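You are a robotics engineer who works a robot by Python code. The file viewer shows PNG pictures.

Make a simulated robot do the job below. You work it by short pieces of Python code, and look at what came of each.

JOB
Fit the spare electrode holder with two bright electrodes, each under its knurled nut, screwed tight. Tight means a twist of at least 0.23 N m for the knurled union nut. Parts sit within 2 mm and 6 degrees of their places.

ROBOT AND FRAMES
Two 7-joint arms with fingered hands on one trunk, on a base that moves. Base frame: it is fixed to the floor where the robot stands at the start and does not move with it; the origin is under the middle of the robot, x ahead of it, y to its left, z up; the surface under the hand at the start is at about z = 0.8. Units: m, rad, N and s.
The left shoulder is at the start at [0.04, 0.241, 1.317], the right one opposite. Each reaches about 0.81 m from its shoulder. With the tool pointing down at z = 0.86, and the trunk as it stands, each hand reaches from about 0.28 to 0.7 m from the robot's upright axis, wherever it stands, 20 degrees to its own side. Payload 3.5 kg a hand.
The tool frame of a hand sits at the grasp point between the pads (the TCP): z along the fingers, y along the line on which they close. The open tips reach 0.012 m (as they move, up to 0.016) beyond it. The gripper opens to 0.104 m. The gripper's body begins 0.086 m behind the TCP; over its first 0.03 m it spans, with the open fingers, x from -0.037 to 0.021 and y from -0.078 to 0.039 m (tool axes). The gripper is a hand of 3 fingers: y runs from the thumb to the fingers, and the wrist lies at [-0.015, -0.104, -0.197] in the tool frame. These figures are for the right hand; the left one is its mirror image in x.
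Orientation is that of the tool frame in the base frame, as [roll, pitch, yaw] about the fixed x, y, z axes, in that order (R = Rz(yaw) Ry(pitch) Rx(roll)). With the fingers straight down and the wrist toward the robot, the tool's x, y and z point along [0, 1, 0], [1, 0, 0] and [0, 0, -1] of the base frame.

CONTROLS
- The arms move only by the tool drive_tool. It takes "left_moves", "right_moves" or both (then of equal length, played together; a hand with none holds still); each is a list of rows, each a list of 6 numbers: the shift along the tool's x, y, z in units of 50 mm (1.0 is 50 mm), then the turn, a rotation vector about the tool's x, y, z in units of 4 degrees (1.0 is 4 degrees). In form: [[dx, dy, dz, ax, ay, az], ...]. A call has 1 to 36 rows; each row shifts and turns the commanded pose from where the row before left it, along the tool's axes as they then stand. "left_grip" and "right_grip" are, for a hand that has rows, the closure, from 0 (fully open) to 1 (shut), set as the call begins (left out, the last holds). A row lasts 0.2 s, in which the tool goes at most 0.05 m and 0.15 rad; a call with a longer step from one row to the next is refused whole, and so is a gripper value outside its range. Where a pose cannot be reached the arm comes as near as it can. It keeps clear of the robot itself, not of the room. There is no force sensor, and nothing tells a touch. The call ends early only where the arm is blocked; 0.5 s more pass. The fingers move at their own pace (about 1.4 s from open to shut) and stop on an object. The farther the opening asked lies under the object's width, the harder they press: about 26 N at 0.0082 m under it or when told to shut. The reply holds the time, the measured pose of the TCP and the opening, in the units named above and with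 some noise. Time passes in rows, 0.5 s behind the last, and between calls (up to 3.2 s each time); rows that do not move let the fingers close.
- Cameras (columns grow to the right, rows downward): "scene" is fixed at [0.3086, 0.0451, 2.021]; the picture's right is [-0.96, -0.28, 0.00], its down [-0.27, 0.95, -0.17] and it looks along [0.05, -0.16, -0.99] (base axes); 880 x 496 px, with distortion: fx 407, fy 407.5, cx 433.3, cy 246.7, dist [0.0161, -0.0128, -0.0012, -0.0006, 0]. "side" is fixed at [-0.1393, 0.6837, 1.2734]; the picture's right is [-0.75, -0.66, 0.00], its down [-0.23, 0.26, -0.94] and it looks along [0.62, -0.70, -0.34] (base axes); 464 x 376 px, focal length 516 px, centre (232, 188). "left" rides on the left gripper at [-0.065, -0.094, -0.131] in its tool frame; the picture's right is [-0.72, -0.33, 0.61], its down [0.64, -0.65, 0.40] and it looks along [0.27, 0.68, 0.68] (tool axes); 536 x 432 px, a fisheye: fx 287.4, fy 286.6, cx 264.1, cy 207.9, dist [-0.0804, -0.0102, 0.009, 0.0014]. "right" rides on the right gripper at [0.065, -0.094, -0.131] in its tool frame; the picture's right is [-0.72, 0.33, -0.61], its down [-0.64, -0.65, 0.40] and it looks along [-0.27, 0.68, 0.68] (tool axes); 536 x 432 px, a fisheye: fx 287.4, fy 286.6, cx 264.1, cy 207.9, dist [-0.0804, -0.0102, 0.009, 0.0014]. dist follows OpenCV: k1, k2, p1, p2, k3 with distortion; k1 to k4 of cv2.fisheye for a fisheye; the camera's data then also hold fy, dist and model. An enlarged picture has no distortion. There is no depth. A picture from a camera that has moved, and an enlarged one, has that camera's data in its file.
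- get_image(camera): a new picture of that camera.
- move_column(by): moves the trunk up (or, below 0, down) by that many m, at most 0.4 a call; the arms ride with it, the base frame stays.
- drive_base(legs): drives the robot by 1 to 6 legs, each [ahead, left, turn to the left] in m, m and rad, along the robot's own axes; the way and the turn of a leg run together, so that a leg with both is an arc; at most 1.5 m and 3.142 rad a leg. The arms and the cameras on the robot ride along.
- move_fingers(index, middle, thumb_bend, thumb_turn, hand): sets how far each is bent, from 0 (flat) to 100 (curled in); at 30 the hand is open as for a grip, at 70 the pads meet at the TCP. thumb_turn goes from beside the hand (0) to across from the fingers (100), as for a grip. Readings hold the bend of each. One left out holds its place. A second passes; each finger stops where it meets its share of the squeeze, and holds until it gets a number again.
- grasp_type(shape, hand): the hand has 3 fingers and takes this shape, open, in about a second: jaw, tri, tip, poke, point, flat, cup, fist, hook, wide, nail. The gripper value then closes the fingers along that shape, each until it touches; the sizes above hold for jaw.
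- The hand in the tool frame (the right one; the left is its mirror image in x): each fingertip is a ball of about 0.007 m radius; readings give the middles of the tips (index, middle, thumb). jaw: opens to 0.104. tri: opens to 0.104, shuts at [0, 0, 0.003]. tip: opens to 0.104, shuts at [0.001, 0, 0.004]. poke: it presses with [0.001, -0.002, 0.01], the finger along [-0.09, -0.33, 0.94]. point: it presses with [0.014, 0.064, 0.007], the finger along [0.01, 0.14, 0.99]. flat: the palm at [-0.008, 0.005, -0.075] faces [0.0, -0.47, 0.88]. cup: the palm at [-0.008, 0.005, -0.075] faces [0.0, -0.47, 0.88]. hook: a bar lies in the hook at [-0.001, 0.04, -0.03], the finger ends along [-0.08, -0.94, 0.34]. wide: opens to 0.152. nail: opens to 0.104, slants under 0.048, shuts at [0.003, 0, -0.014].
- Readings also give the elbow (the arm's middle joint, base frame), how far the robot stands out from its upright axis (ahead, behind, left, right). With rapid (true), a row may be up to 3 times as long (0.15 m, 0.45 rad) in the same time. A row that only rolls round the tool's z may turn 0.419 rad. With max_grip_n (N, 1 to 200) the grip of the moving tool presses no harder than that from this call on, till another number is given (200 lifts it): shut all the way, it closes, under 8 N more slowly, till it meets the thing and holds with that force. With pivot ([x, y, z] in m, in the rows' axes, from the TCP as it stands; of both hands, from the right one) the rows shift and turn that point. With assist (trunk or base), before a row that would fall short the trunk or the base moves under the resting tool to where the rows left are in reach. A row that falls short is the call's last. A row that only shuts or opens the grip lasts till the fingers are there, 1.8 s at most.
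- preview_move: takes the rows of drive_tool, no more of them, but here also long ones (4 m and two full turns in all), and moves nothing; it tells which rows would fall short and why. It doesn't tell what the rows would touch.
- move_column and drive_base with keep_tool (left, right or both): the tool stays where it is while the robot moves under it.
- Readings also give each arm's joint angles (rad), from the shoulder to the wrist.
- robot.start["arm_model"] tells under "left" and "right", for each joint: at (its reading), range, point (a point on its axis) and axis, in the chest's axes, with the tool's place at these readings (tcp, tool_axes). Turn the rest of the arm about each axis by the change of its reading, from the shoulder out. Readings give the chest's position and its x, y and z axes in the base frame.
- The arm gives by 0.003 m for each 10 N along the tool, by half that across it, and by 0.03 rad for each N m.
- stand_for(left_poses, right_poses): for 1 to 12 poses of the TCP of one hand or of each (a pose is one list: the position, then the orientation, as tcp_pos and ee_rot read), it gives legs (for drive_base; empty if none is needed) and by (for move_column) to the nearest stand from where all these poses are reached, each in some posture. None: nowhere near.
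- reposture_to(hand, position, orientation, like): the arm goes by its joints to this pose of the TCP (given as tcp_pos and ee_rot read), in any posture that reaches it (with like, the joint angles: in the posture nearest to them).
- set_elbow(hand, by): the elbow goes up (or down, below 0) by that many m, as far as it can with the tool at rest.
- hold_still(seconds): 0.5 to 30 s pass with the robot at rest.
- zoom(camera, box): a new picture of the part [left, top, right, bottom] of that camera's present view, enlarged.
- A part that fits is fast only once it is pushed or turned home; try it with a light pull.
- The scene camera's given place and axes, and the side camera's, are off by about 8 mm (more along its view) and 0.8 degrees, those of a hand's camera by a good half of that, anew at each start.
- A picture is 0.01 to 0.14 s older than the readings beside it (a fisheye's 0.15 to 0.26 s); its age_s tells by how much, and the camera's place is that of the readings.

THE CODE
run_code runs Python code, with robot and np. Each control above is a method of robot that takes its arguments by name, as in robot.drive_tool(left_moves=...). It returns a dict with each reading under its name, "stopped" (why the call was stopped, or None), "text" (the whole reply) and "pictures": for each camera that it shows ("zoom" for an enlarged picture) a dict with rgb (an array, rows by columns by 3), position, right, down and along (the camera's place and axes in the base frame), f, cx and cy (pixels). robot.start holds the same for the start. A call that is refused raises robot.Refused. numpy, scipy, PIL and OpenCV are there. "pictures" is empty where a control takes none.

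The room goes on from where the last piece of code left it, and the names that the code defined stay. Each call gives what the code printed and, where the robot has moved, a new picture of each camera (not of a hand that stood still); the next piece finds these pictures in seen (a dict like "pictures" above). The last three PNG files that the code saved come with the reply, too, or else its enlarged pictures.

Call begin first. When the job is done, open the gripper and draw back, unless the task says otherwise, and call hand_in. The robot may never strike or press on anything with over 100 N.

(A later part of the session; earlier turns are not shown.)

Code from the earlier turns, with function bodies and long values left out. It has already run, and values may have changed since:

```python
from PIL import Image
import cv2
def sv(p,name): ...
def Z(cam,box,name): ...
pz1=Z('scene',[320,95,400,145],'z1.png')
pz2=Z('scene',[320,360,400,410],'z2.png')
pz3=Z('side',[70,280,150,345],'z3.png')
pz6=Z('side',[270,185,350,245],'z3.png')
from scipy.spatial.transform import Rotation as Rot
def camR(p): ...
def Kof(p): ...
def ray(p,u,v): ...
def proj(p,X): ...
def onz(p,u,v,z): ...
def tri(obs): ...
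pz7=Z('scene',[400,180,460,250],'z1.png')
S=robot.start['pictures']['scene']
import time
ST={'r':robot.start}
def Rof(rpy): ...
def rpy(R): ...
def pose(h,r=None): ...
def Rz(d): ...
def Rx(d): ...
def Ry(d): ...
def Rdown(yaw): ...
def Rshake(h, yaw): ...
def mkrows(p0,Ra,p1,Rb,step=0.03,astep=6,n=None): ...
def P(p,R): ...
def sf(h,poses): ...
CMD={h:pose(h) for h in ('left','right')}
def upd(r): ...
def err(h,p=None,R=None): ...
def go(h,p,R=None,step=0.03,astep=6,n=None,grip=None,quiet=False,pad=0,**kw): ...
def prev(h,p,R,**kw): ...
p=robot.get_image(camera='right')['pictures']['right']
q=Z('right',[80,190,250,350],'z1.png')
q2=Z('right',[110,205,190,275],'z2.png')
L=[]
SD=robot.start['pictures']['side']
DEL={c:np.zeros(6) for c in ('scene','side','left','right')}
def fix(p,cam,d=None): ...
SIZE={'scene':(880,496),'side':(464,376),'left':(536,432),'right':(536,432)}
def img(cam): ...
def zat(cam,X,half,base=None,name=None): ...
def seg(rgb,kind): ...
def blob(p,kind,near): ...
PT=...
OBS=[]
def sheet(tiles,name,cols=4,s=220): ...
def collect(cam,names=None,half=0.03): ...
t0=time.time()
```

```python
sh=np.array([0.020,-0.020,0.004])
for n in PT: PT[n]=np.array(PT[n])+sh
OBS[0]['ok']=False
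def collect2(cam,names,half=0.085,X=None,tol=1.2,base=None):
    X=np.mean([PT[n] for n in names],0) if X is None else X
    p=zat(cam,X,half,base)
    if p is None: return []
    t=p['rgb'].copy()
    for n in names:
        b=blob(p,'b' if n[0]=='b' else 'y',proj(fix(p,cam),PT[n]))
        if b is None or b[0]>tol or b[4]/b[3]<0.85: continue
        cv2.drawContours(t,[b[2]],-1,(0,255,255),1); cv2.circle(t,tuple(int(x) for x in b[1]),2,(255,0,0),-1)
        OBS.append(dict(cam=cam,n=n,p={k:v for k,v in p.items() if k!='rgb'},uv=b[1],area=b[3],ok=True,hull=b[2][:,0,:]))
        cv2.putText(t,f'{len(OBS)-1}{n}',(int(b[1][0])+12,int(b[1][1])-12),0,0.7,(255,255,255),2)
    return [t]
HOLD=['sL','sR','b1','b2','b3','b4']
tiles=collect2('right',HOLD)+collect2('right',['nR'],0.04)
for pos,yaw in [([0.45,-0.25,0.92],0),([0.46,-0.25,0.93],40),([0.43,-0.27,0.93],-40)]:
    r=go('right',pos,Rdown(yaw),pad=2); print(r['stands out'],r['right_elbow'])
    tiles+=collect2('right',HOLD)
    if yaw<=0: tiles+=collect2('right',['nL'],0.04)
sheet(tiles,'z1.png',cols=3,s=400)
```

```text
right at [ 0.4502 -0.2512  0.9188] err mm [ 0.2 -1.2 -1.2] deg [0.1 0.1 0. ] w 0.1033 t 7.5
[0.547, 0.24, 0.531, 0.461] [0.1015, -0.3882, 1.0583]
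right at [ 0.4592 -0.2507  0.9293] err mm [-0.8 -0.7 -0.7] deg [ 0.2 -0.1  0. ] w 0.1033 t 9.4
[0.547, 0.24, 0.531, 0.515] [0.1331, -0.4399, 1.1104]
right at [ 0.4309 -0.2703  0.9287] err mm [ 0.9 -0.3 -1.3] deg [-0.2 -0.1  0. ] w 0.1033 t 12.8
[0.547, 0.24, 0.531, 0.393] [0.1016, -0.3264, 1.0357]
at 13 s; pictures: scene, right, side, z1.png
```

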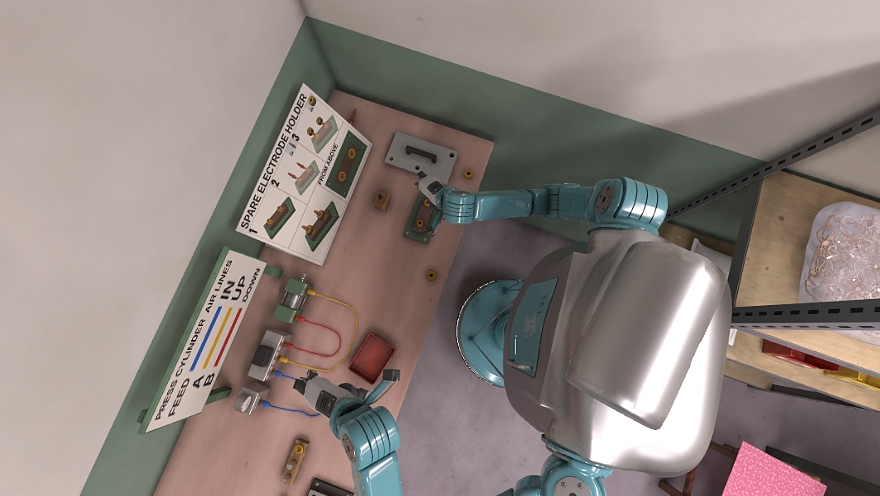

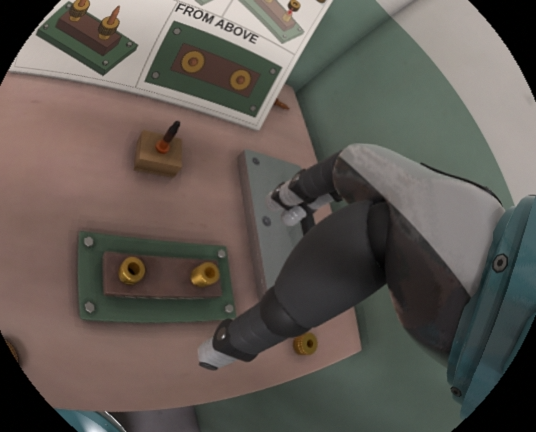

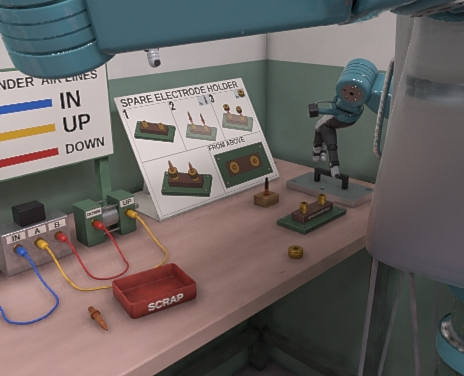

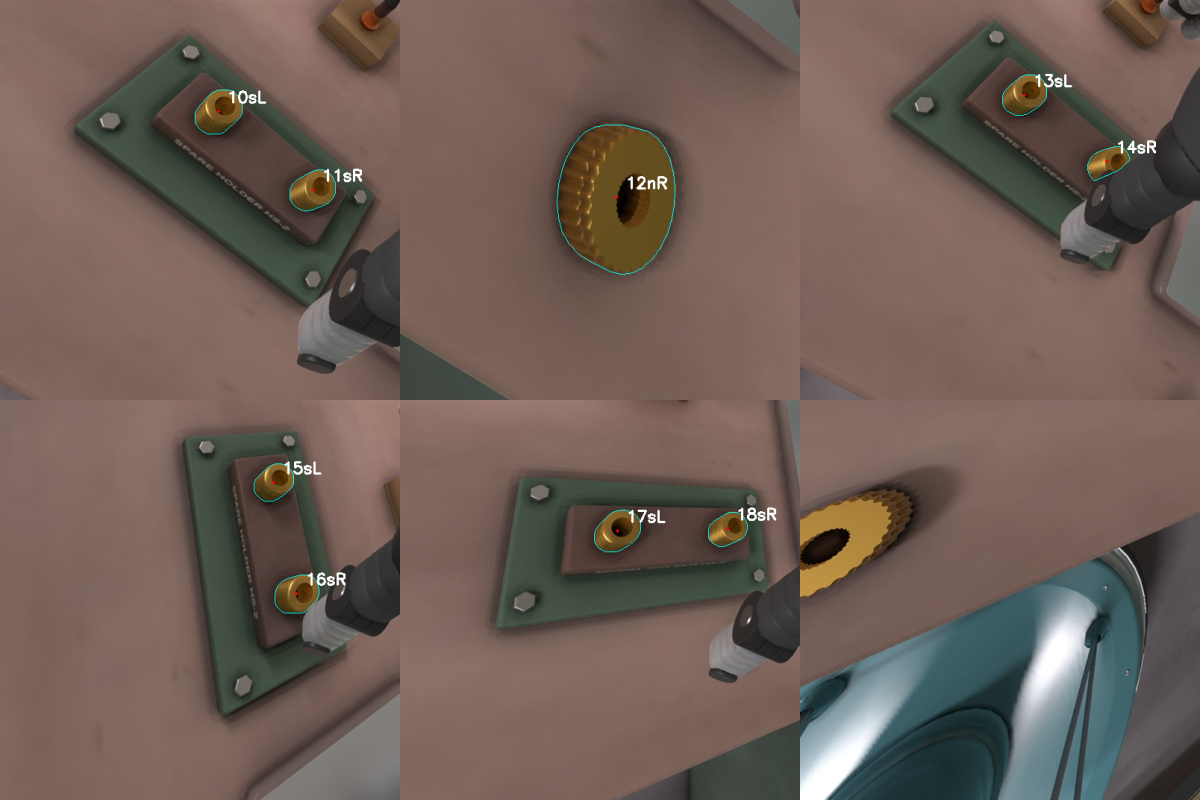

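```python
OBS[14]['ok']=False; OBS[16]['ok']=False
def blob(p,kind,near):
    m=seg(p['rgb'],kind).astype(np.uint8); m=cv2.morphologyEx(m,cv2.MORPH_OPEN,np.ones((3,3),np.uint8)); m=cv2.morphologyEx(m,cv2.MORPH_CLOSE,np.ones((3,3),np.uint8))
    n,lab,st,_=cv2.connectedComponentsWithStats(m); best=None; H,W=m.shape
    for i in range(1,n):
        x,y,w,h,a=st[i]
        if a<50 or x<=0 or y<=0 or x+w>=W or y+h>=H: continue
        c=max(cv2.findContours((lab==i).astype(np.uint8),cv2.RETR_EXTERNAL,cv2.CHAIN_APPROX_NONE)[0],key=cv2.contourArea)
        hl=cv2.convexHull(c); M=cv2.moments(hl)
        if M['m00']<40: continue
        ce=np.array([M['m10'],M['m01']])/M['m00']; d=np.linalg.norm(ce-near)/np.sqrt(M['m00'])
        if best is None or d<best[0]: best=(d,ce,hl,M['m00'],cv2.contourArea(c))
    return best
tiles=collect2('right',HOLD,tol=2)
for pos,R in [([0.47,-0.30,0.92],Rdown(0)),([0.50,-0.25,0.94],Rdown(35)),([0.44,-0.33,0.95],Rdown(-65)),([0.42,-0.25,0.96],Rx(15)@Rdown(-20)),([0.47,-0.20,1.02],Ry(-20)@Rdown(10))]:
    r=go('right',pos,R,pad=2); print(r['stands out'],r['right_elbow'])
    tiles+=collect2('right',HOLD,tol=2)
tiles+=collect2('right',['nL'],0.04)+collect2('right',['nR'],0.04)
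sheet(tiles,'z1.png',cols=3,s=400)
```

```text
right at [ 0.471  -0.3002  0.919 ] err mm [ 1.  -0.2 -1. ] deg [-0.2  0.   0. ] w 0.1033 t 14.7
[0.547, 0.24, 0.531, 0.484] [0.1055, -0.4094, 1.0726]
right at [ 0.5005 -0.2497  0.9393] err mm [ 0.5  0.3 -0.7] deg [-0.   0.1  0.2] w 0.1033 t 16.6
[0.574, 0.24, 0.531, 0.493] [0.1635, -0.4184, 1.1022]
right at [ 0.4394 -0.3312  0.9483] err mm [-0.6 -1.2 -1.7] deg [ 0.1  0.1 -0.1] w 0.1033 t 20.6
[0.547, 0.24, 0.531, 0.408] [0.1393, -0.3288, 1.0429]
right at [ 0.4212 -0.2507  0.9586] err mm [ 1.2 -0.7 -1.4] deg [ 0.1 -0.2  0.1] w 0.1033 t 22.7
[0.547, 0.24, 0.531, 0.449] [0.0801, -0.3791, 1.0514]
right at [ 0.47   -0.1984  1.0203] err mm [0.  1.6 0.3] deg [-0.1  0.2 -0.2] w 0.1033 t 24.6
[0.547, 0.24, 0.531, 0.466] [0.1078, -0.3957, 1.066]
at 25 s; pictures: scene, right, side, z1.png
```

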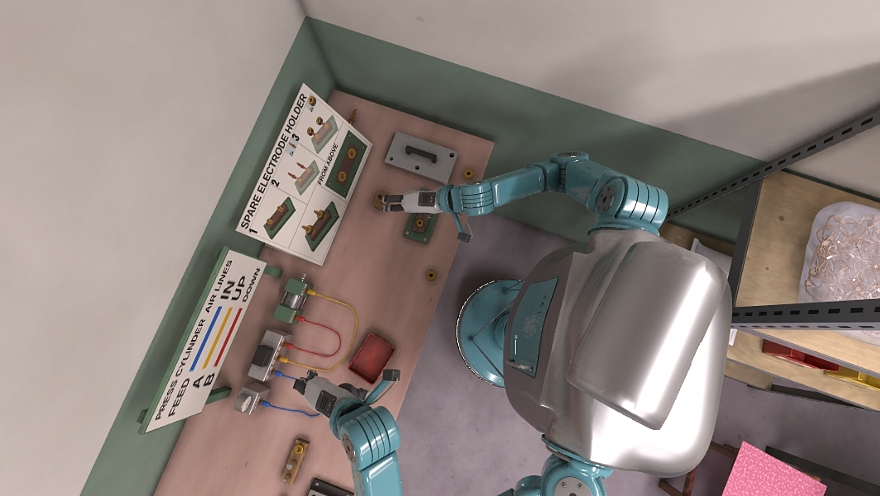

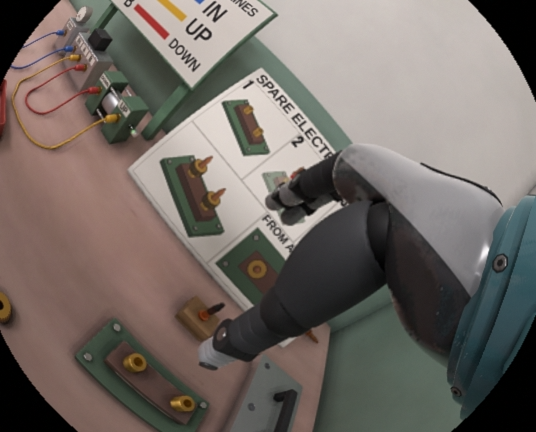

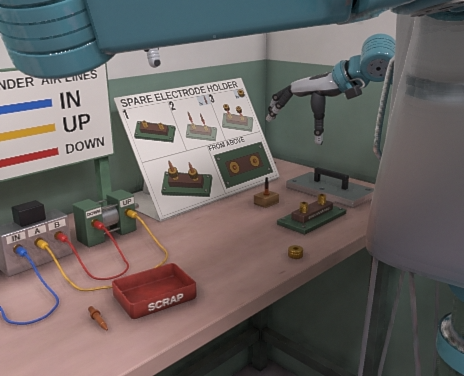

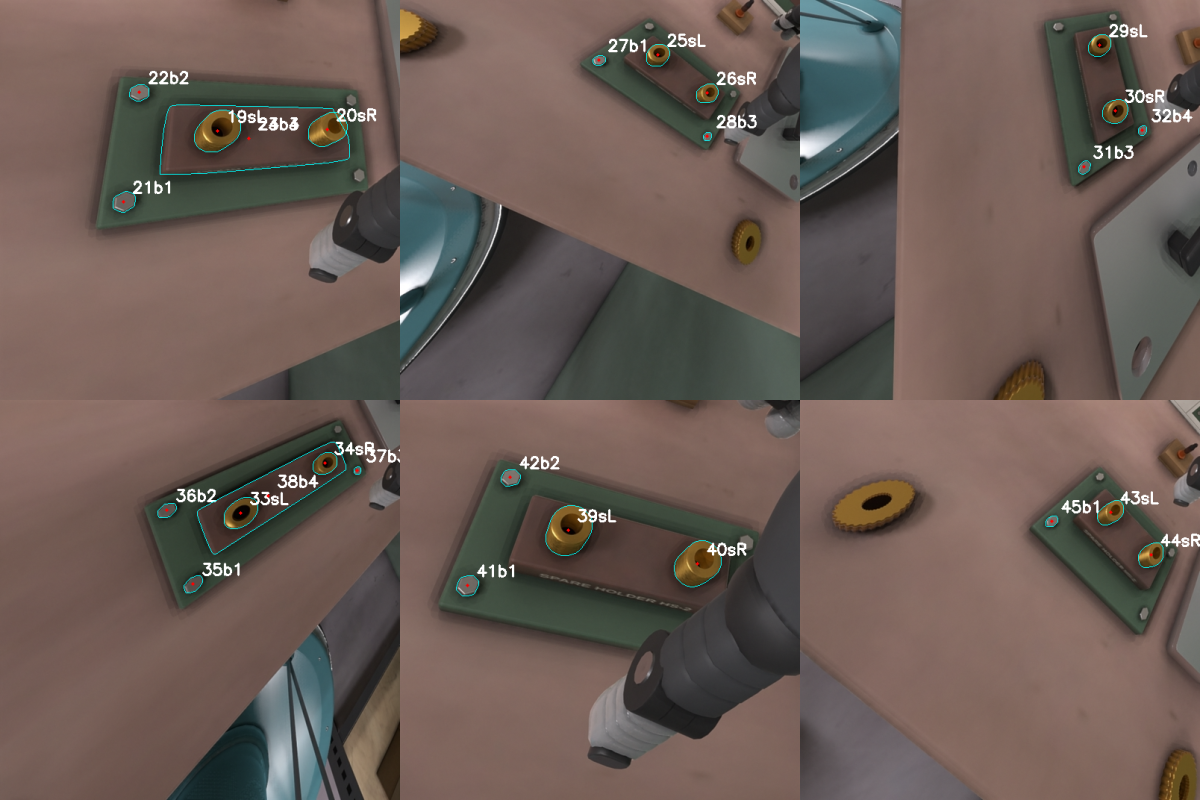

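```python
from scipy.optimize import least_squares
for i in (23,24,38): OBS[i]['ok']=False
def ba(verbose=True,cams=('scene','side','right','left')):
    ob=[o for o in OBS if o['ok']]; names=sorted({o['n'] for o in ob})
    x0=np.concatenate([DEL[c] for c in cams]+[PT[n] for n in names]); nc=6*len(cams)
    P0={n:np.array(PT[n]) for n in names}
    def res(x,raw=False):
        D={c:x[6*i:6*i+6] for i,c in enumerate(cams)}; X={n:x[nc+3*i:nc+3*i+3] for i,n in enumerate(names)}; out=[]
        for o in ob:
            p=fix(o['p'],o['cam'],D[o['cam']]); org,d=ray(p,*o['uv']); v=X[o['n']]-org; e=(v-d*(v@d))
            out.append(e/0.0004*o.get('w',1))
        if raw: return np.array(out)*0.4
        for c in cams:
            s=(0.009,0.012) if c in('scene','side') else (0.004,0.007)
            out.append(D[c][:3]/s[0]); out.append(D[c][3:]/s[1])
        for n in names: out.append((X[n]-P0[n])/0.05)
        return np.concatenate(out)
    s=least_squares(res,x0,loss='soft_l1',f_scale=2,x_scale=0.001)
    x=s.x; sd=np.sqrt(np.diag(np.linalg.inv(s.jac.T@s.jac)))
    for i,c in enumerate(cams): DEL[c]=x[6*i:6*i+6]; print(c,(DEL[c][:3]*1000).round(1),np.degrees(DEL[c][3:]).round(2),'sd',(sd[6*i:6*i+3]*1000).round(1))
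    for i,n in enumerate(names): PT[n]=x[nc+3*i:nc+3*i+3]; print(n,PT[n],(sd[nc+3*i:nc+3*i+3]*1000).round(1))
    e=res(x,True); print('rms mm',np.sqrt((e**2).sum(1).mean()))
    if verbose: print([(i,o['n'],round(float(np.linalg.norm(ee)),1)) for (i,o),ee in zip([(i,o) for i,o in enumerate(OBS) if o['ok']],e)])
ba()
```

```text
scene [-7.5 -3.5 -4.3] [ 0.99 -0.68 -0.46] sd [8.5 8.2 5.7]
side [ 2.7 -2.5  2.3] [ 0.29 -0.4  -0.41] sd [6.3 7.2 8.1]
right [ 3.9 -4.  -2.2] [ 0.64  0.23 -0.9 ] sd [1.  0.8 0.7]
left [ 0. -0.  0.] [-0. -0. -0.] sd [4. 4. 4.]
b1 [ 0.4229 -0.1805  0.8234] [0.3 0.4 1.2]
b2 [ 0.48   -0.1838  0.8243] [0.5 0.4 1.7]
b3 [ 0.4155 -0.3183  0.8254] [0.4 0.7 2.4]
b4 [ 0.4748 -0.323   0.8217] [15.2 13.3 45.9]
nL [ 0.3746 -0.083   0.8147] [0.8 1.  1.7]
nR [ 0.3537 -0.4206  0.8191] [ 3.4 30.  40. ]
sL [ 0.4498 -0.2176  0.8487] [0.3 0.3 1.1]
sR [ 0.4461 -0.2847  0.85  ] [0.3 0.3 1.2]
rms mm 0.6460470025270183
[(1, 'sL', 0.1), (2, 'sR', 0.1), (3, 'nL', 0.0), (4, 'b1', 0.0), (5, 'sL', 0.4), (6, 'sR', 0.3), (7, 'nL', 0.0), (8, 'b1', 0.2), (9, 'b2', 0.3), (10, 'sL', 0.5), (11, 'sR', 0.4), (12, 'nR', 0.0), (13, 'sL', 1.6), (15, 'sL', 0.8), (17, 'sL', 1.0), (18, 'sR', 0.6), (19, 'sL', 1.0), (20, 'sR', 0.6), (21, 'b1', 1.0), (22, 'b2', 0.7), (25, 'sL', 0.9), (26, 'sR', 0.7), (27, 'b1', 1.2), (28, 'b3', 0.6), (29, 'sL', 0.9), (30, 'sR', 0.7), (31, 'b3', 0.7), (32, 'b4', 0.0), (33, 'sL', 0.7), (34, 'sR', 0.5), (35, 'b1', 0.3), (36, 'b2', 0.3), (37, 'b3', 0.4), (39, 'sL', 0.0), (40, 'sR', 0.0), (41, 'b1', 0.3), (42, 'b2', 0.5), (43, 'sL', 0.5), (44, 'sR', 0.8), (45, 'b1', 1.1)]
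at 25 s; pictures: none, as the robot has not moved
```

```python
TH=np.linspace(0,2*np.pi,72,endpoint=False); CIRC=np.c_[np.cos(TH),np.sin(TH),0*TH]
DIRS=np.c_[np.cos(TH[::6]),np.sin(TH[::6])]
GEO=dict(rs=0.0092,hs=0.021,rn=0.0145,hn=0.016,off=0.0)
def cylpts(c,r,h): return np.r_[c+r*CIRC+[0,0,h/2],c+r*CIRC-[0,0,h/2]]
def ba2(cams=('scene','side','right','left'),sv_=0.0003):
    ob=[o for o in OBS if o['ok'] and o['n']!='b4']; names=sorted({o['n'] for o in ob}); gk=['rs','hs','rn','hn']
    keyf=lambda o:(o['cam'],tuple(np.round(o['p']['position'],3)))
    views=sorted({keyf(o) for o in ob if o['cam'] in('left','right')}); vi={v:i for i,v in enumerate(views)}
    nc=6*len(cams); npn=nc+3*len(names); ng=npn+len(gk)
    x0=np.concatenate([DEL[c] for c in cams]+[PT[n] for n in names]+[[GEO[k] for k in gk]]+[np.zeros(3*len(views))])
    def res(x,raw=False):
        D={c:x[6*i:6*i+6] for i,c in enumerate(cams)}; X={n:x[nc+3*i:nc+3*i+3] for i,n in enumerate(names)}; G=dict(zip(gk,x[npn:ng])); out=[]
        V=x[ng:].reshape(-1,3)
        for o in ob:
            p=fix(o['p'],o['cam'],D[o['cam']]); c=X[o['n']]
            if keyf(o) in vi: c=c-V[vi[keyf(o)]]
            if o['n'][0]=='b':
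                org,d=ray(p,*o['uv']); v=c-org; out.append((v-d*(v@d))/0.0005)
            else:
                k=o['n'][0]; uv=proj(p,cylpts(c,G['r'+k],G['h'+k])); sc=((c-p['position'])@p['along'])/p['f']
                out.append(((uv@DIRS.T).max(0)-(o['hull']@DIRS.T).max(0))*sc/0.0004)
        if raw: return [float(np.sqrt((e**2).mean()))*0.4 for e in out],V
        for c in cams:
            s=(0.008,0.012) if c in('scene','side') else (0.004,0.007)
            out.append(D[c][:3]/s[0]); out.append(D[c][3:]/s[1])
        out.append([(X['sL'][2]-X['sR'][2])/0.0001,(X['nL'][2]-X['nR'][2])/0.0001,(X['b1'][2]-X['b2'][2])/0.0002,(X['b1'][2]-X['b3'][2])/0.0002])
        out.append(V.ravel()/sv_)
        return np.concatenate(out)
    s=least_squares(res,x0,loss='soft_l1',f_scale=2,x_scale=0.001,max_nfev=30)
    x=s.x; sd=np.sqrt(np.diag(np.linalg.inv(s.jac.T@s.jac)))
    for i,c in enumerate(cams): DEL[c]=x[6*i:6*i+6]; print(c,(DEL[c][:3]*1000).round(1),np.degrees(DEL[c][3:]).round(2),'sd',(sd[6*i:6*i+3]*1000).round(1))
    for i,n in enumerate(names): PT[n]=x[nc+3*i:nc+3*i+3]; print(n,PT[n],(sd[nc+3*i:nc+3*i+3]*1000).round(1))
    GEO.update(zip(gk,x[npn:ng])); print(GEO)
    e,V=res(x,True); print('rms',np.round(e,2)); 
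    for v,d in zip(views,V): print(v[0],np.array(v[1]),(d*1000).round(2))
ba2()
print('bench',PT['nL'][2]-GEO['hn']/2,'socket top',PT['sL'][2]+GEO['hs']/2)
```

```text
scene [ -6.4  -2.8 -16.3] [ 0.91 -0.74 -0.29] sd [6.9 6.5 5. ]
side [ 7.7 -8.  -5.4] [ 0.01 -0.69  0.66] sd [5.5 6.  6.1]
right [ 5.8 -2.9 -1. ] [ 0.58 -0.34 -0.34] sd [1.  0.7 0.9]
left [-0. -0.  0.] [-0.  0. -0.] sd [4. 4. 4.]
b1 [ 0.4233 -0.1792  0.82  ] [0.4 0.5 1.6]
b2 [ 0.4813 -0.1826  0.82  ] [0.6 0.5 1.7]
b3 [ 0.4152 -0.3192  0.82  ] [0.4 0.5 1.7]
nL [ 0.3745 -0.08    0.8128] [0.7 1.  1.8]
nR [ 0.353  -0.421   0.8128] [0.7 0.9 1.8]
sL [ 0.4503 -0.2171  0.8452] [0.4 0.3 1.5]
sR [ 0.4464 -0.2849  0.8453] [0.3 0.3 1.5]
{'rs': np.float64(0.00967159268093424), 'hs': np.float64(0.018098833558518636), 'rn': np.float64(0.01438400369961428), 'hn': np.float64(0.015218613014546429), 'off': 0.0}
rms [0.31 0.34 0.05 0.03 0.12 0.11 0.24 0.08 0.05 0.22 0.13 0.24 0.22 0.2  0.17 0.28 0.16 0.28 0.1  0.08 0.42 0.45 0.25 0.15 0.43 0.24 0.13 0.41 0.3  0.06 0.09
 0.19 0.15 0.16 0.09 0.12 0.36 0.46 0.18]
right [ 0.327 -0.206  1.1  ] [-0.31  0.51 -0.15]
right [ 0.329 -0.151  1.108] [ 0.07 -0.58  0.01]
right [ 0.347 -0.263  1.061] [0.35 0.42 0.2 ]
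right [ 0.355 -0.194  1.11 ] [ 0.09 -0.36  0.11]
right [ 0.356 -0.186  1.05 ] [ 0.16 -0.6   0.15]
right [ 0.378 -0.236  1.05 ] [0.35 0.23 0.15]
right [ 0.388 -0.251  1.071] [-0.59 -0.12 -0.22]
right [ 0.402 -0.161  1.061] [-0.52  1.42 -0.38]
right [ 0.46  -0.219  1.08 ] [ 0.19 -0.25  0.04]
bench 0.8052035129325196 socket top 0.8542944045679257
at 25 s; pictures: none, as the robot has not moved
```

```python
ZT=0.805
Sf=fix(S,'scene'); SDf=fix(SD,'side')
f1,f2,f3=fix(pz1,'scene'),fix(pz2,'scene'),fix(pz3,'side')
print('e1 tip',tri([(f2,512,382),(f3,214,286)]),'end',tri([(f2,323,286),(f3,120,160)]))
print('e1',onz(f2,512,382,ZT+.004),onz(f2,380,315,ZT+.008),onz(f2,323,286,ZT+.009))
print('e2 tip',onz(f1,396,140,ZT+.004),'collar',onz(f1,356,245,ZT+.008))
print('corner',tri([(Sf,308,17),(SDf,267,62)]))
zc=tri([(Sf,308,17),(SDf,267,62)])[0][2]
print('wall',onz(Sf,767,162,zc),onz(Sf,540,90,zc))
print('sheet top right',tri([(Sf,304,84),(SDf,241,78)]),'bottom right',tri([(Sf,372,144),(SDf,279,176)]))
print('sheet top left',tri([(Sf,235,230),(SDf,112,97)]),'bottom left',tri([(Sf,322,265),(SDf,160,219)]))
for n,(u,v) in dict(c1=(335,90),c2=(494,141),edge=(372,494)).items(): print(n,onz(Sf,u,v,ZT))
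print('tray',[onz(Sf,u,v,ZT+0.03) for u,v in [(368,331),(395,347),(374,383),(349,368)]])
print('plate',[onz(Sf,u,v,ZT+0.015) for u,v in [(397,132),(459,150),(448,183),(385,162)]])
print('burnt',onz(Sf,382,200,ZT+0.02))
print('e1 R',sf('right',[([0.47,0.30,0.818],Rdown(80))]))
print('e1 L',sf('left',[([0.47,0.30,0.818],Rdown(-100))]))
for y in (0,-15): print('e2 R',y,sf('right',[([0.752,-0.505,0.818],Rdown(y)),([0.752,-0.505,0.88],Rdown(y))]))
```

```text
e1 tip (array([0.4495, 0.3123, 0.8091]), [0.0005235244437742239, 0.0005235244437742146]) end (array([0.5089, 0.301 , 0.8173]), [0.00027323487021816887, 0.0002732348702181478])
e1 [0.4491 0.3119 0.809 ] [0.491  0.3045 0.813 ] [0.5093 0.3015 0.814 ]
e2 tip [ 0.7672 -0.5325  0.809 ] collar [ 0.7664 -0.4918  0.813 ]
corner (array([ 0.8613, -0.6055,  1.1003]), [0.0007045279412167221, 0.0007045279412166225])
wall [-0.3351 -0.5391  1.1003] [ 0.2317 -0.5728  1.1003]
sheet top right (array([ 0.8208, -0.4359,  1.0743]), [0.0007504500898421562, 0.0007504500898422344]) bottom right (array([ 0.677 , -0.4295,  0.8147]), [0.0007882305817703992, 0.0007882305817704045])
sheet top left (array([ 0.8516, -0.0211,  1.0757]), [0.0028944854753496525, 0.002894485475349585]) bottom left (array([ 0.7024, -0.0144,  0.8143]), [0.0017643469800355353, 0.0017643469800354874])
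c1 [ 0.8556 -0.5799  0.805 ]
c2 [ 0.3043 -0.5537  0.805 ]
edge [0.3581 0.5475 0.805 ]
tray [array([0.5025, 0.1296, 0.835 ]), array([0.4139, 0.1503, 0.835 ]), array([0.441 , 0.2616, 0.835 ]), array([0.5221, 0.243 , 0.835 ])]
plate [array([ 0.6104, -0.4893,  0.82  ]), array([ 0.403 , -0.4862,  0.82  ]), array([ 0.4061, -0.3714,  0.82  ]), array([ 0.6166, -0.382 ,  0.82  ])]
burnt [ 0.5865 -0.2594  0.825 ]
e1 R legs: [[0.075, 0.075, 0.0]]
by: -0.3
e1 L legs: []
by: -0.2
e2 R 0 legs: [[0.15, -0.075, 0.0]]
by: -0.2
e2 R -15 legs: [[0.15, -0.075, 0.0]]
by: -0.2
at 25 s; pictures: scene, side
```

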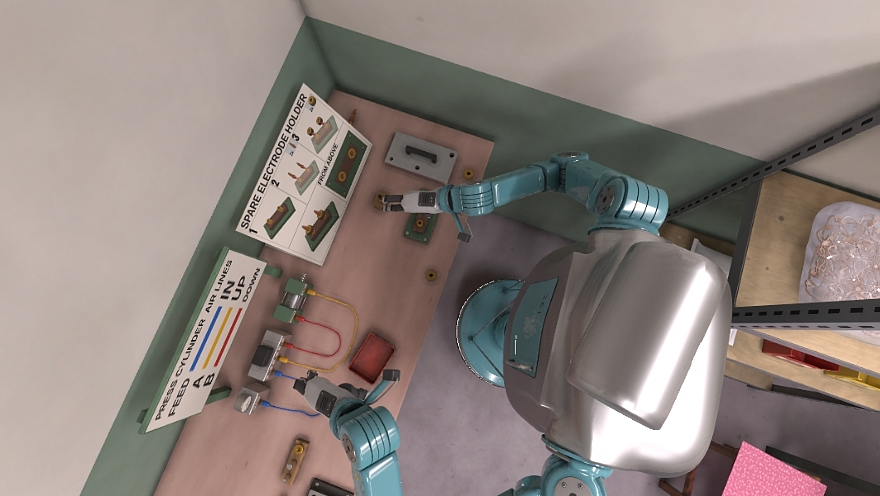

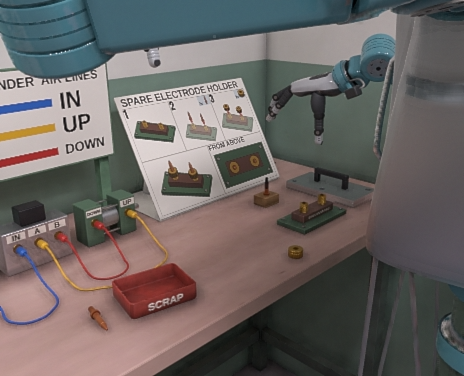

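```python
def info():
    r=ST['r']; print('base',r['robot x, y, heading'],'out',r['stands out'],'chest',r['chest position'],np.array(r['chest axes'])[2],'travel',r['trunk travel left (down, up)'])
    for h in ('left','right'): print(h,r[h+'_tcp_pos'],r[h+'_ee_rot'],'elbow',r[h+'_elbow'],'q',r[h+'_joint angles'])
def resync():
    for h in CMD: CMD[h]=pose(h)
go('right',[0.45,-0.10,1.0],Rdown(20))
go('left',[0.42,0.36,1.15],Rdown(10))
r=upd(robot.move_column(by=-0.15,keep_tool='both')); info(); print(err('left'),err('right'))
```

```text
right at [ 0.4497 -0.1     0.9988] err mm [-0.3  0.  -1.2] deg [-0.3  0.2  0.4] w 0.1039 t 25.9
left at [0.4217 0.3619 1.1525] err mm [1.7 1.9 2.5] deg [-0.2  0.4 -0.1] w 0.1036 t 27.6
base [0.0004, -0.0008, -0.001] out [0.529, 0.24, 0.599, 0.402] chest [0.0581, -0.0005, 1.1686] [0.1589 0.     0.9873] travel [-0.263, 0.491]
left [0.4201, 0.3616, 1.1521] [-3.136, 0.002, 1.743] elbow [0.179, 0.5238, 1.1713] q [1.564, 1.293, -0.641, 2.162, 1.408, -1.871, 0.88]
right [0.4505, -0.1011, 1.0006] [-3.14, 0.004, 1.923] elbow [0.3069, -0.3299, 0.9941] q [0.998, 0.365, -0.621, 2.274, 0.667, -2.012, 0.688]
(array([0.1, 1.6, 2.1]), array([-0.1681,  0.2959, -0.1338])) (array([ 0.5, -1.1,  0.6]), array([-0.2466,  0.007 ,  0.1796]))
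at 31 s; pictures: scene, right, left, side
```

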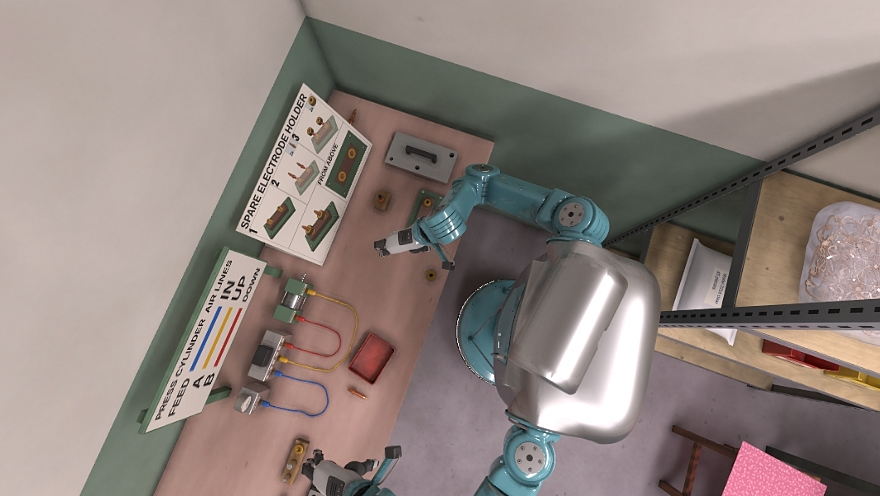

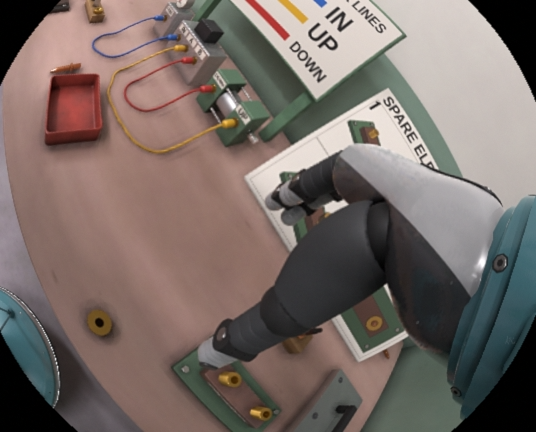

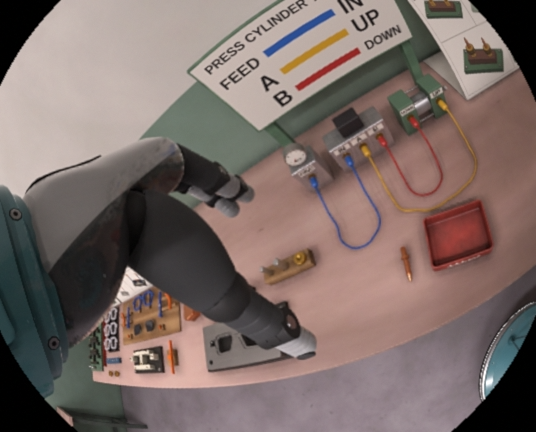

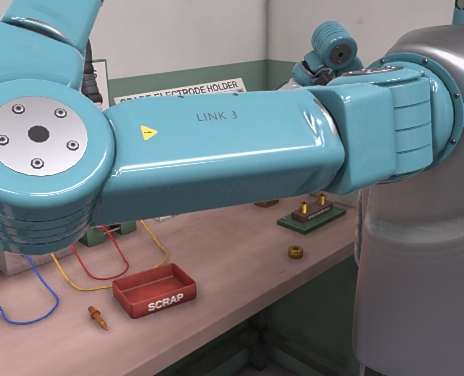

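```python
print('stool',onz(Sf,675,430,0.3),onz(Sf,661,485,0.3))
AM=robot.start['arm_model']
def fk(h,q):
    m=AM[h]; R=np.eye(3); t=np.zeros(3); pts=[]
    for i in range(7):
        a=np.array(m['axis'][i]); a=a/np.linalg.norm(a); c=np.array(m['point'][i]); pts.append(R@c+t)
        Ri=Rot.from_rotvec(a*(q[i]-m['at'][i])).as_matrix(); t=t+R@(c-Ri@c); R=R@Ri
    return R@np.array(m['tcp'])+t,R@np.array(m['tool_axes']).T,np.array(pts)
def chest(r=None):
    r=r or ST['r']; return np.array(r['chest position']),np.array(r['chest axes']).T
def fkw(h,q,ch=None):
    c,C=ch or chest(); p,R,pts=fk(h,q); return c+C@p,C@R,pts@C.T+c
p_,R_,pts=fkw('right',ST['r']['right_joint angles']); print(p_,pose('right')[0],np.degrees(Rot.from_matrix(R_@pose('right')[1].T).as_rotvec()),pts[3])
def iks(h,p,R,ch=None,n=40,seed=0):
    rg=np.array(AM[h]['range']); rs=np.random.RandomState(seed); out=[]
    for k in range(n):
        q0=rs.uniform(rg[:,0],rg[:,1])*0.8+0.2*rg.mean(1)
        def f(q):
            a,B,_=fkw(h,q,ch); return np.r_[(a-p)*5,Rot.from_matrix(B@R.T).as_rotvec()]
        s=least_squares(f,q0,bounds=(rg[:,0],rg[:,1]),max_nfev=60)
        if s.cost<1e-7: out.append((s.x,fkw(h,s.x,ch)[2][3],np.minimum(s.x-rg[:,0],rg[:,1]-s.x).min()))
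    return sorted(out,key=lambda o:-o[2])
r=upd(robot.drive_base(legs=[[0,0.2,0]])); info(); resync()
print(prev('right',[0.474,0.308,0.90],Rdown(80)))
print(prev('right',[0.474,0.308,0.817],Rdown(80)))
```

```text
stool [-0.706   0.1837  0.3   ] [-0.6911  0.3977  0.3   ]
[ 0.4516 -0.1014  0.9994] [ 0.4505 -0.1011  1.0006] [ 0.0602 -0.01    0.0804] [ 0.3074 -0.3331  0.9904]
base [0.0002, 0.2023, 0.003] out [0.529, 0.24, 0.599, 0.402] chest [0.0568, 0.2007, 1.1683] [0.1591 0.0004 0.9873] travel [-0.263, 0.491]
left [0.4208, 0.563, 1.1507] [-3.136, 0.002, 1.745] elbow [0.1796, 0.7258, 1.1715] q [1.562, 1.293, -0.641, 2.162, 1.408, -1.871, 0.881]
right [0.452, 0.1012, 0.9999] [-3.14, 0.004, 1.923] elbow [0.3058, -0.1305, 0.9881] q [0.997, 0.365, -0.621, 2.272, 0.667, -2.012, 0.688]
every row is in reach
right fingertips at the last pose, as now bent (base frame): [[0.477, 0.366, 0.897], [0.494, 0.364, 0.896], [0.462, 0.25, 0.898]]
every row is in reach
right fingertips at the last pose, as now bent (base frame): [[0.477, 0.366, 0.814], [0.494, 0.364, 0.813], [0.462, 0.25, 0.815]]
at 33 s; pictures: scene, right, left, side
```

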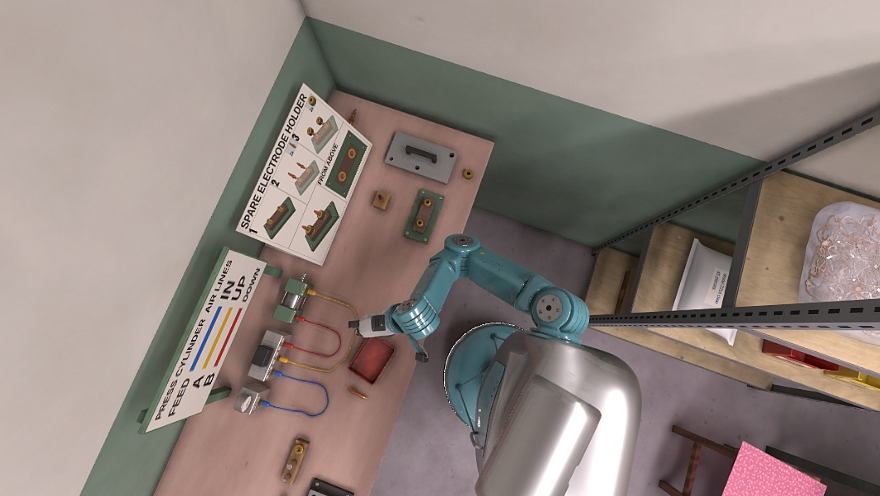

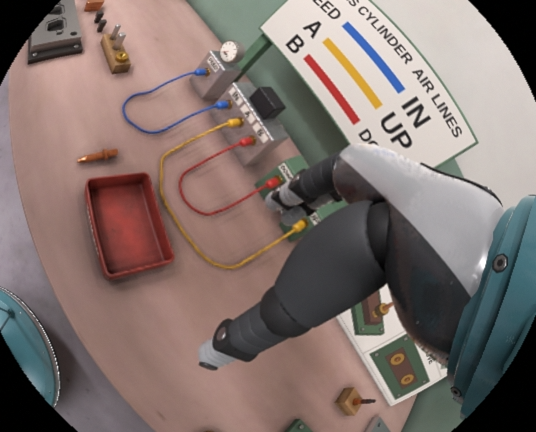

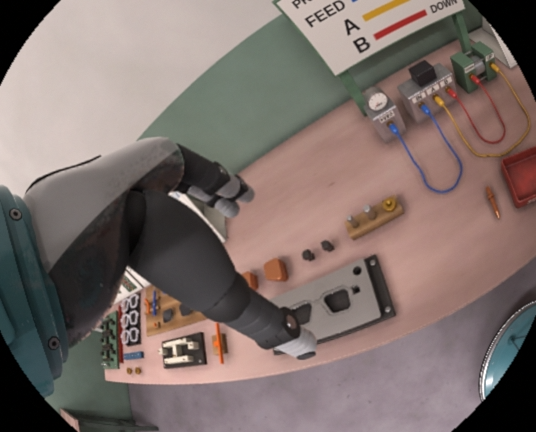

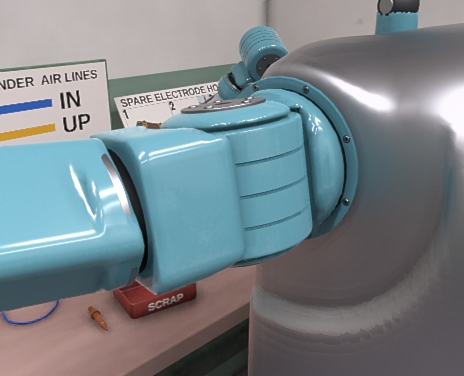

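```python
go('right',[0.474,0.308,0.97],Rdown(80)); info()
go('right',[0.474,0.308,0.91],Rdown(80)); info()
def grip(h,g,n=1,**kw):
    r=upd(robot.drive_tool(**{h+'_moves':[[0.]*6]*n,h+'_grip':g},**kw)); print('grip',g,'w',r[h+'_width'],r[h+'_fingertips'],r[h+'_bend']); return r
for g in (0.5,0.7,0.8,0.9,1.0): grip('right',g)
Z('right',[200,190,360,350],'z1.png')
grip('right',0.9); Z('right',[200,190,360,350],'z2.png')
grip('right',0.7)
```

```text
right at [0.4732 0.3086 0.9685] err mm [-0.8  0.6 -1.5] deg [-0.1 -0.2  0.1] w 0.1039 t 35.0
base [0.0002, 0.2028, 0.003] out [0.52, 0.24, 0.599, 0.306] chest [0.0565, 0.2006, 1.1688] [ 0.1586 -0.0002  0.9873] travel [-0.263, 0.491]
left [0.4208, 0.5628, 1.1511] [-3.136, 0.0, 1.743] elbow [0.1796, 0.7258, 1.1715] q [1.56, 1.293, -0.641, 2.162, 1.407, -1.869, 0.881]
right [0.4732, 0.3086, 0.9685] [-3.141, 0.004, 2.968] elbow [0.3544, -0.0215, 1.0476] q [1.271, 0.024, -0.962, 1.517, 1.124, -1.436, -0.178]
right at [0.4737 0.3076 0.9084] err mm [-0.3 -0.4 -1.6] deg [ 0.  -0.2 -0.1] w 0.1039 t 35.8
base [0.0002, 0.2028, 0.003] out [0.522, 0.24, 0.599, 0.307] chest [0.0567, 0.2008, 1.1687] [0.1587 0.     0.9873] travel [-0.263, 0.491]
left [0.4209, 0.5631, 1.1509] [-3.136, 0.002, 1.745] elbow [0.1796, 0.7258, 1.1715] q [1.56, 1.295, -0.641, 2.162, 1.407, -1.869, 0.881]
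right [0.4737, 0.3076, 0.9084] [3.14, 0.004, 2.966] elbow [0.3375, -0.0291, 1.0142] q [1.162, 0.049, -1.014, 1.497, 1.061, -1.333, -0.237]
grip 0.5 w 0.0501 [[0.0062, 0.033, 0.0042], [-0.0113, 0.0329, 0.0038], [0.0003, -0.0322, 0.0036]] [50.0, 50.0, 51.0, 100.0]
grip 0.7 w 0.0311 [[0.0055, 0.0222, 0.0038], [-0.0106, 0.0223, 0.0033], [-0.0005, -0.0232, 0.0029]] [58.0, 58.0, 58.0, 100.0]
grip 0.8 w 0.0205 [[0.0058, 0.0156, 0.0042], [-0.0106, 0.0176, 0.004], [-0.0009, -0.0156, 0.0024]] [63.0, 63.0, 63.0, 100.0]
grip 0.9 w 0.0113 [[0.0061, 0.0117, 0.0044], [-0.0114, 0.0115, 0.0044], [0.001, -0.0132, 0.003]] [67.0, 66.0, 66.0, 100.0]
grip 1.0 w 0.0 [[0.0085, 0.0028, 0.0032], [-0.011, 0.0005, 0.0012], [-0.0003, -0.0005, 0.0011]] [71.0, 72.0, 71.0, 100.0]
grip 0.9 w 0.01 [[0.0074, 0.0123, 0.0041], [-0.0115, 0.0126, 0.0042], [-0.0003, -0.013, 0.0016]] [65.0, 66.0, 66.0, 100.0]
grip 0.7 w 0.0271 [[0.0077, 0.0227, 0.0047], [-0.0111, 0.0218, 0.0038], [0.0003, -0.0242, 0.0028]] [58.0, 58.0, 59.0, 100.0]
at 48 s; pictures: scene, right, side, z1.png, z2.png
```

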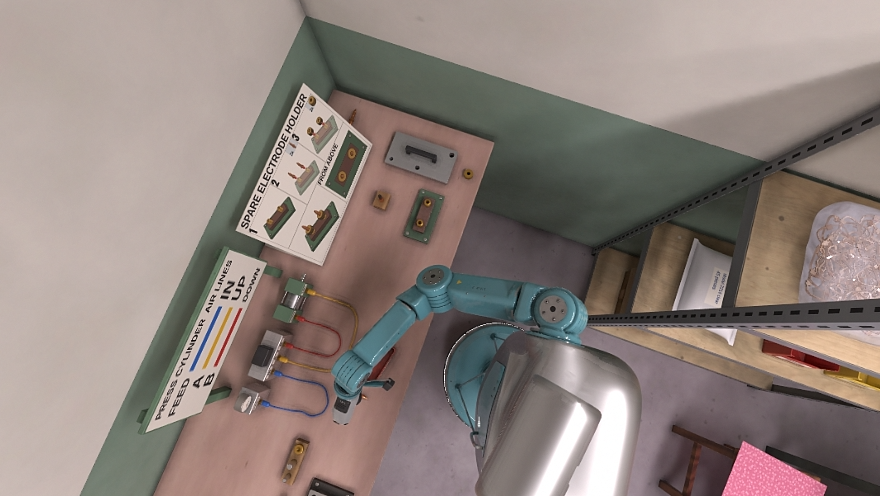

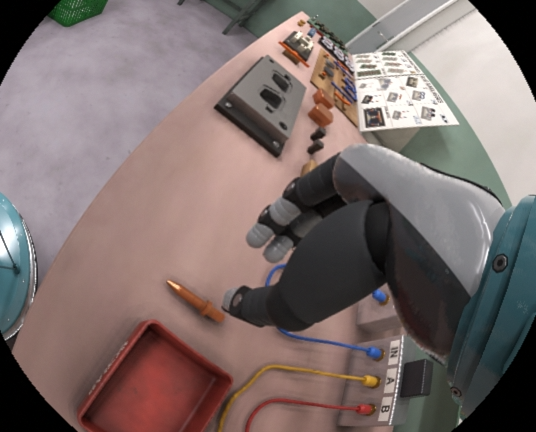

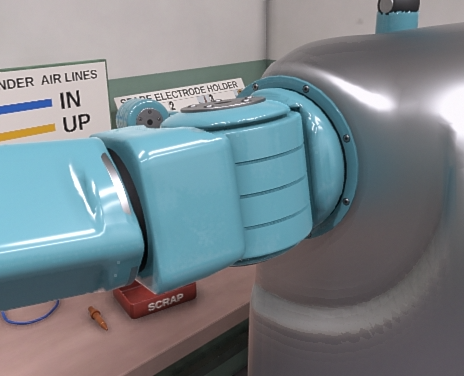

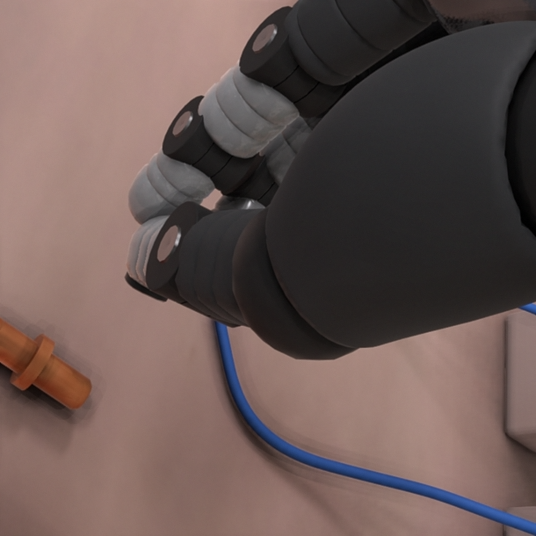

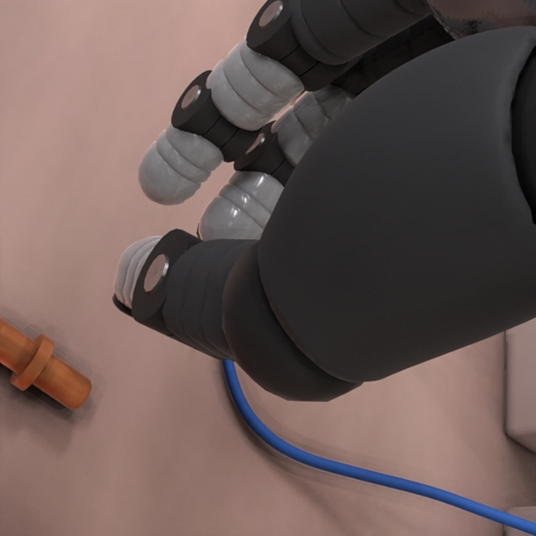

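```python
EL=dict(Ls=0.015,rs=0.0047,tc=0.004,rc=0.0077,Lb=0.029,rb=0.005,Lk=0.013,rk0=0.0047,rk1=0.0017)  # s=0 at the collar's underside
def sd_cyl(s,r,s0,s1,R):
    a=np.maximum(s0-s,s-s1); b=r-R
    return np.minimum(np.maximum(a,b),0)+np.hypot(np.maximum(a,0),np.maximum(b,0))
def sd_el(s,r,E=None):
    E=E or EL; s2=E['tc']+E['Lb']; s3=s2+E['Lk']
    k=(E['rk1']-E['rk0'])/E['Lk']
    cone=np.maximum(np.maximum(s2-0.001-s,s-s3),(r-(E['rk0']+k*(s-s2)))/np.hypot(1,k))
    return np.minimum(np.minimum(sd_cyl(s,r,-E['Ls'],0.001,E['rs']),sd_cyl(s,r,0,E['tc'],E['rc'])),np.minimum(sd_cyl(s,r,0.001,s2,E['rb']),cone))
TS=np.linspace(-0.05,0.05,401)
def raydist(o,D,c,a,sd):
    t0=D@(c-o); X=o+D[:,None,:]*(t0[:,None]+TS)[...,None]-c
    s=X@a; r=np.sqrt(np.maximum((X**2).sum(-1)-s**2,0)); return sd(s,r).min(1)
def rays(p,uv):
    v=np.c_[(uv[:,0]-p['cx'])/p['f'],(uv[:,1]-p['cy'])/p['f'],np.ones(len(uv))]@camR(p).T
    return np.array(p['position']),v/np.linalg.norm(v,axis=1)[:,None]
def segc(rgb):
    a=cv2.GaussianBlur(rgb,(0,0),0.8).astype(float)+1; r,g,b=a[...,0],a[...,1],a[...,2]
    return (b/r<0.52)&(g/r<0.66)&(b/g<0.85)
def edgepts(p,near,segf=segc,rad=None,n=160,minA=80):
    m=segf(p['rgb']).astype(np.uint8); m=cv2.morphologyEx(m,cv2.MORPH_OPEN,np.ones((3,3),np.uint8)); m=cv2.morphologyEx(m,cv2.MORPH_CLOSE,np.ones((3,3),np.uint8))
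    cs=[c[:,0,:] for c in cv2.findContours(m,cv2.RETR_EXTERNAL,cv2.CHAIN_APPROX_NONE)[0] if cv2.contourArea(c)>minA]
    if not cs: return np.zeros((0,2))
    near=np.atleast_2d(near); dd=[np.linalg.norm(c[:,None]-near[None],axis=2).min() for c in cs]
    cs=[c for c,d in zip(cs,dd) if (d<=rad if rad else d==min(dd))]
    if not cs: return np.zeros((0,2))
    pts=np.concatenate(cs).astype(float); H,W=m.shape
    pts=pts[(pts[:,0]>1)&(pts[:,1]>1)&(pts[:,0]<W-2)&(pts[:,1]<H-2)]
    return pts[np.linspace(0,len(pts)-1,min(n,len(pts))).astype(int)]
def basis(a):
    u=np.cross(a,[0.3,0.5,0.81]); u/=np.linalg.norm(u); return u,np.cross(a,u)
def draw_el(p,c,a,pts=None,t=None):
    t=p['rgb'].copy() if t is None else t; E=EL; u,v=basis(a); s2=E['tc']+E['Lb']
    for s,r in [(-E['Ls'],E['rs']),(0,E['rc']),(E['tc'],E['rc']),(s2,E['rb']),(s2+E['Lk'],E['rk1'])]:
        uv=proj(p,c+a*s+r*(CIRC[:,:1]*u+CIRC[:,1:2]*v)); cv2.polylines(t,[np.int32(uv*8)],True,(0,255,255),1,cv2.LINE_AA,3)
    if pts is not None:
        for x,y in pts: cv2.circle(t,(int(x),int(y)),1,(0,255,0),-1)
    return t
def fit_el(views,c,a,free=(),prior=None,fs=0.0003):
    # views: list of (fixed picture, edge points)
    u,v=basis(a); RY=[rays(p,uv) for p,uv in views]
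    def un(x):
        aa=a+x[3]/0.03*u+x[4]/0.03*v; E=dict(EL); E.update({k:EL[k]+x[5+i] for i,k in enumerate(free)}); return c+x[:3],aa/np.linalg.norm(aa),E
    def res(x):
        cc,aa,E=un(x); out=[raydist(o,D,cc,aa,lambda s,r:sd_el(s,r,E))/fs for o,D in RY]; out.append(x/0.02)
        if prior: out.append(prior(cc,aa))
        return np.concatenate(out)
    x=np.zeros(5+len(free))
    for loss,sc in (('soft_l1',3),('cauchy',1)): s=least_squares(res,x,loss=loss,f_scale=sc,x_scale=0.001,diff_step=None,max_nfev=60); x=s.x
    cc,aa,E=un(x); print('fit c',cc,'a',aa,'median res mm',np.round(np.median(np.abs(s.fun))*fs*1000,3)); return cc,aa,E
c1=np.array([0.4935,0.304,0.813]); a1=np.array([-0.0602,0.0104,-0.006]); a1/=np.linalg.norm(a1)
go('right',[0.50,0.30,0.91],Rdown(80),pad=3)
pe=fix(zat('right',c1+a1*0.015,0.04),'right')
V=[(p,edgepts(p,proj(p,c1+a1*0.015))) for p in (pe,fix(pz2,'scene'),fix(pz3,'side'))]
cc,aa,E=fit_el(V[1:2],c1,a1,free=list(EL),prior=lambda c,a:np.array([(c[2]-0.8135)/1e-5,(a[2]+0.1)/1e-3])); print({k:round(v*1000,2) for k,v in E.items()}); EL.update(E)
c1,a1,_=fit_el(V[1:],cc,aa)
ch,ah,E=fit_el(V[:1],c1,a1); 
sheet([draw_el(V[0][0],c1,a1,V[0][1]),draw_el(V[0][0],ch,ah,V[0][1])]+[draw_el(p,c1,a1,e) for p,e in V[1:]],'z1.png',cols=2,s=540)
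```

```text
right at [0.4994 0.2997 0.9081] err mm [-0.6 -0.3 -1.9] deg [-0.1 -0.1 -0.1] w 0.0271 t 49.2
fit c [0.4931 0.3038 0.8135] a [-0.9759  0.1939 -0.1   ] median res mm 0.115
{'Ls': np.float64(16.93), 'rs': np.float64(5.03), 'tc': np.float64(3.87), 'rc': np.float64(7.76), 'Lb': np.float64(29.58), 'rb': np.float64(4.9), 'Lk': np.float64(12.9), 'rk0': np.float64(2.65), 'rk1': np.float64(0.95)}
fit c [0.4932 0.3039 0.8132] a [-0.9748  0.1951 -0.1082] median res mm 0.226
fit c [0.4962 0.3036 0.8139] a [-0.983   0.1736 -0.059 ] median res mm 0.126
at 49 s; pictures: scene, right, side, z1.png
```

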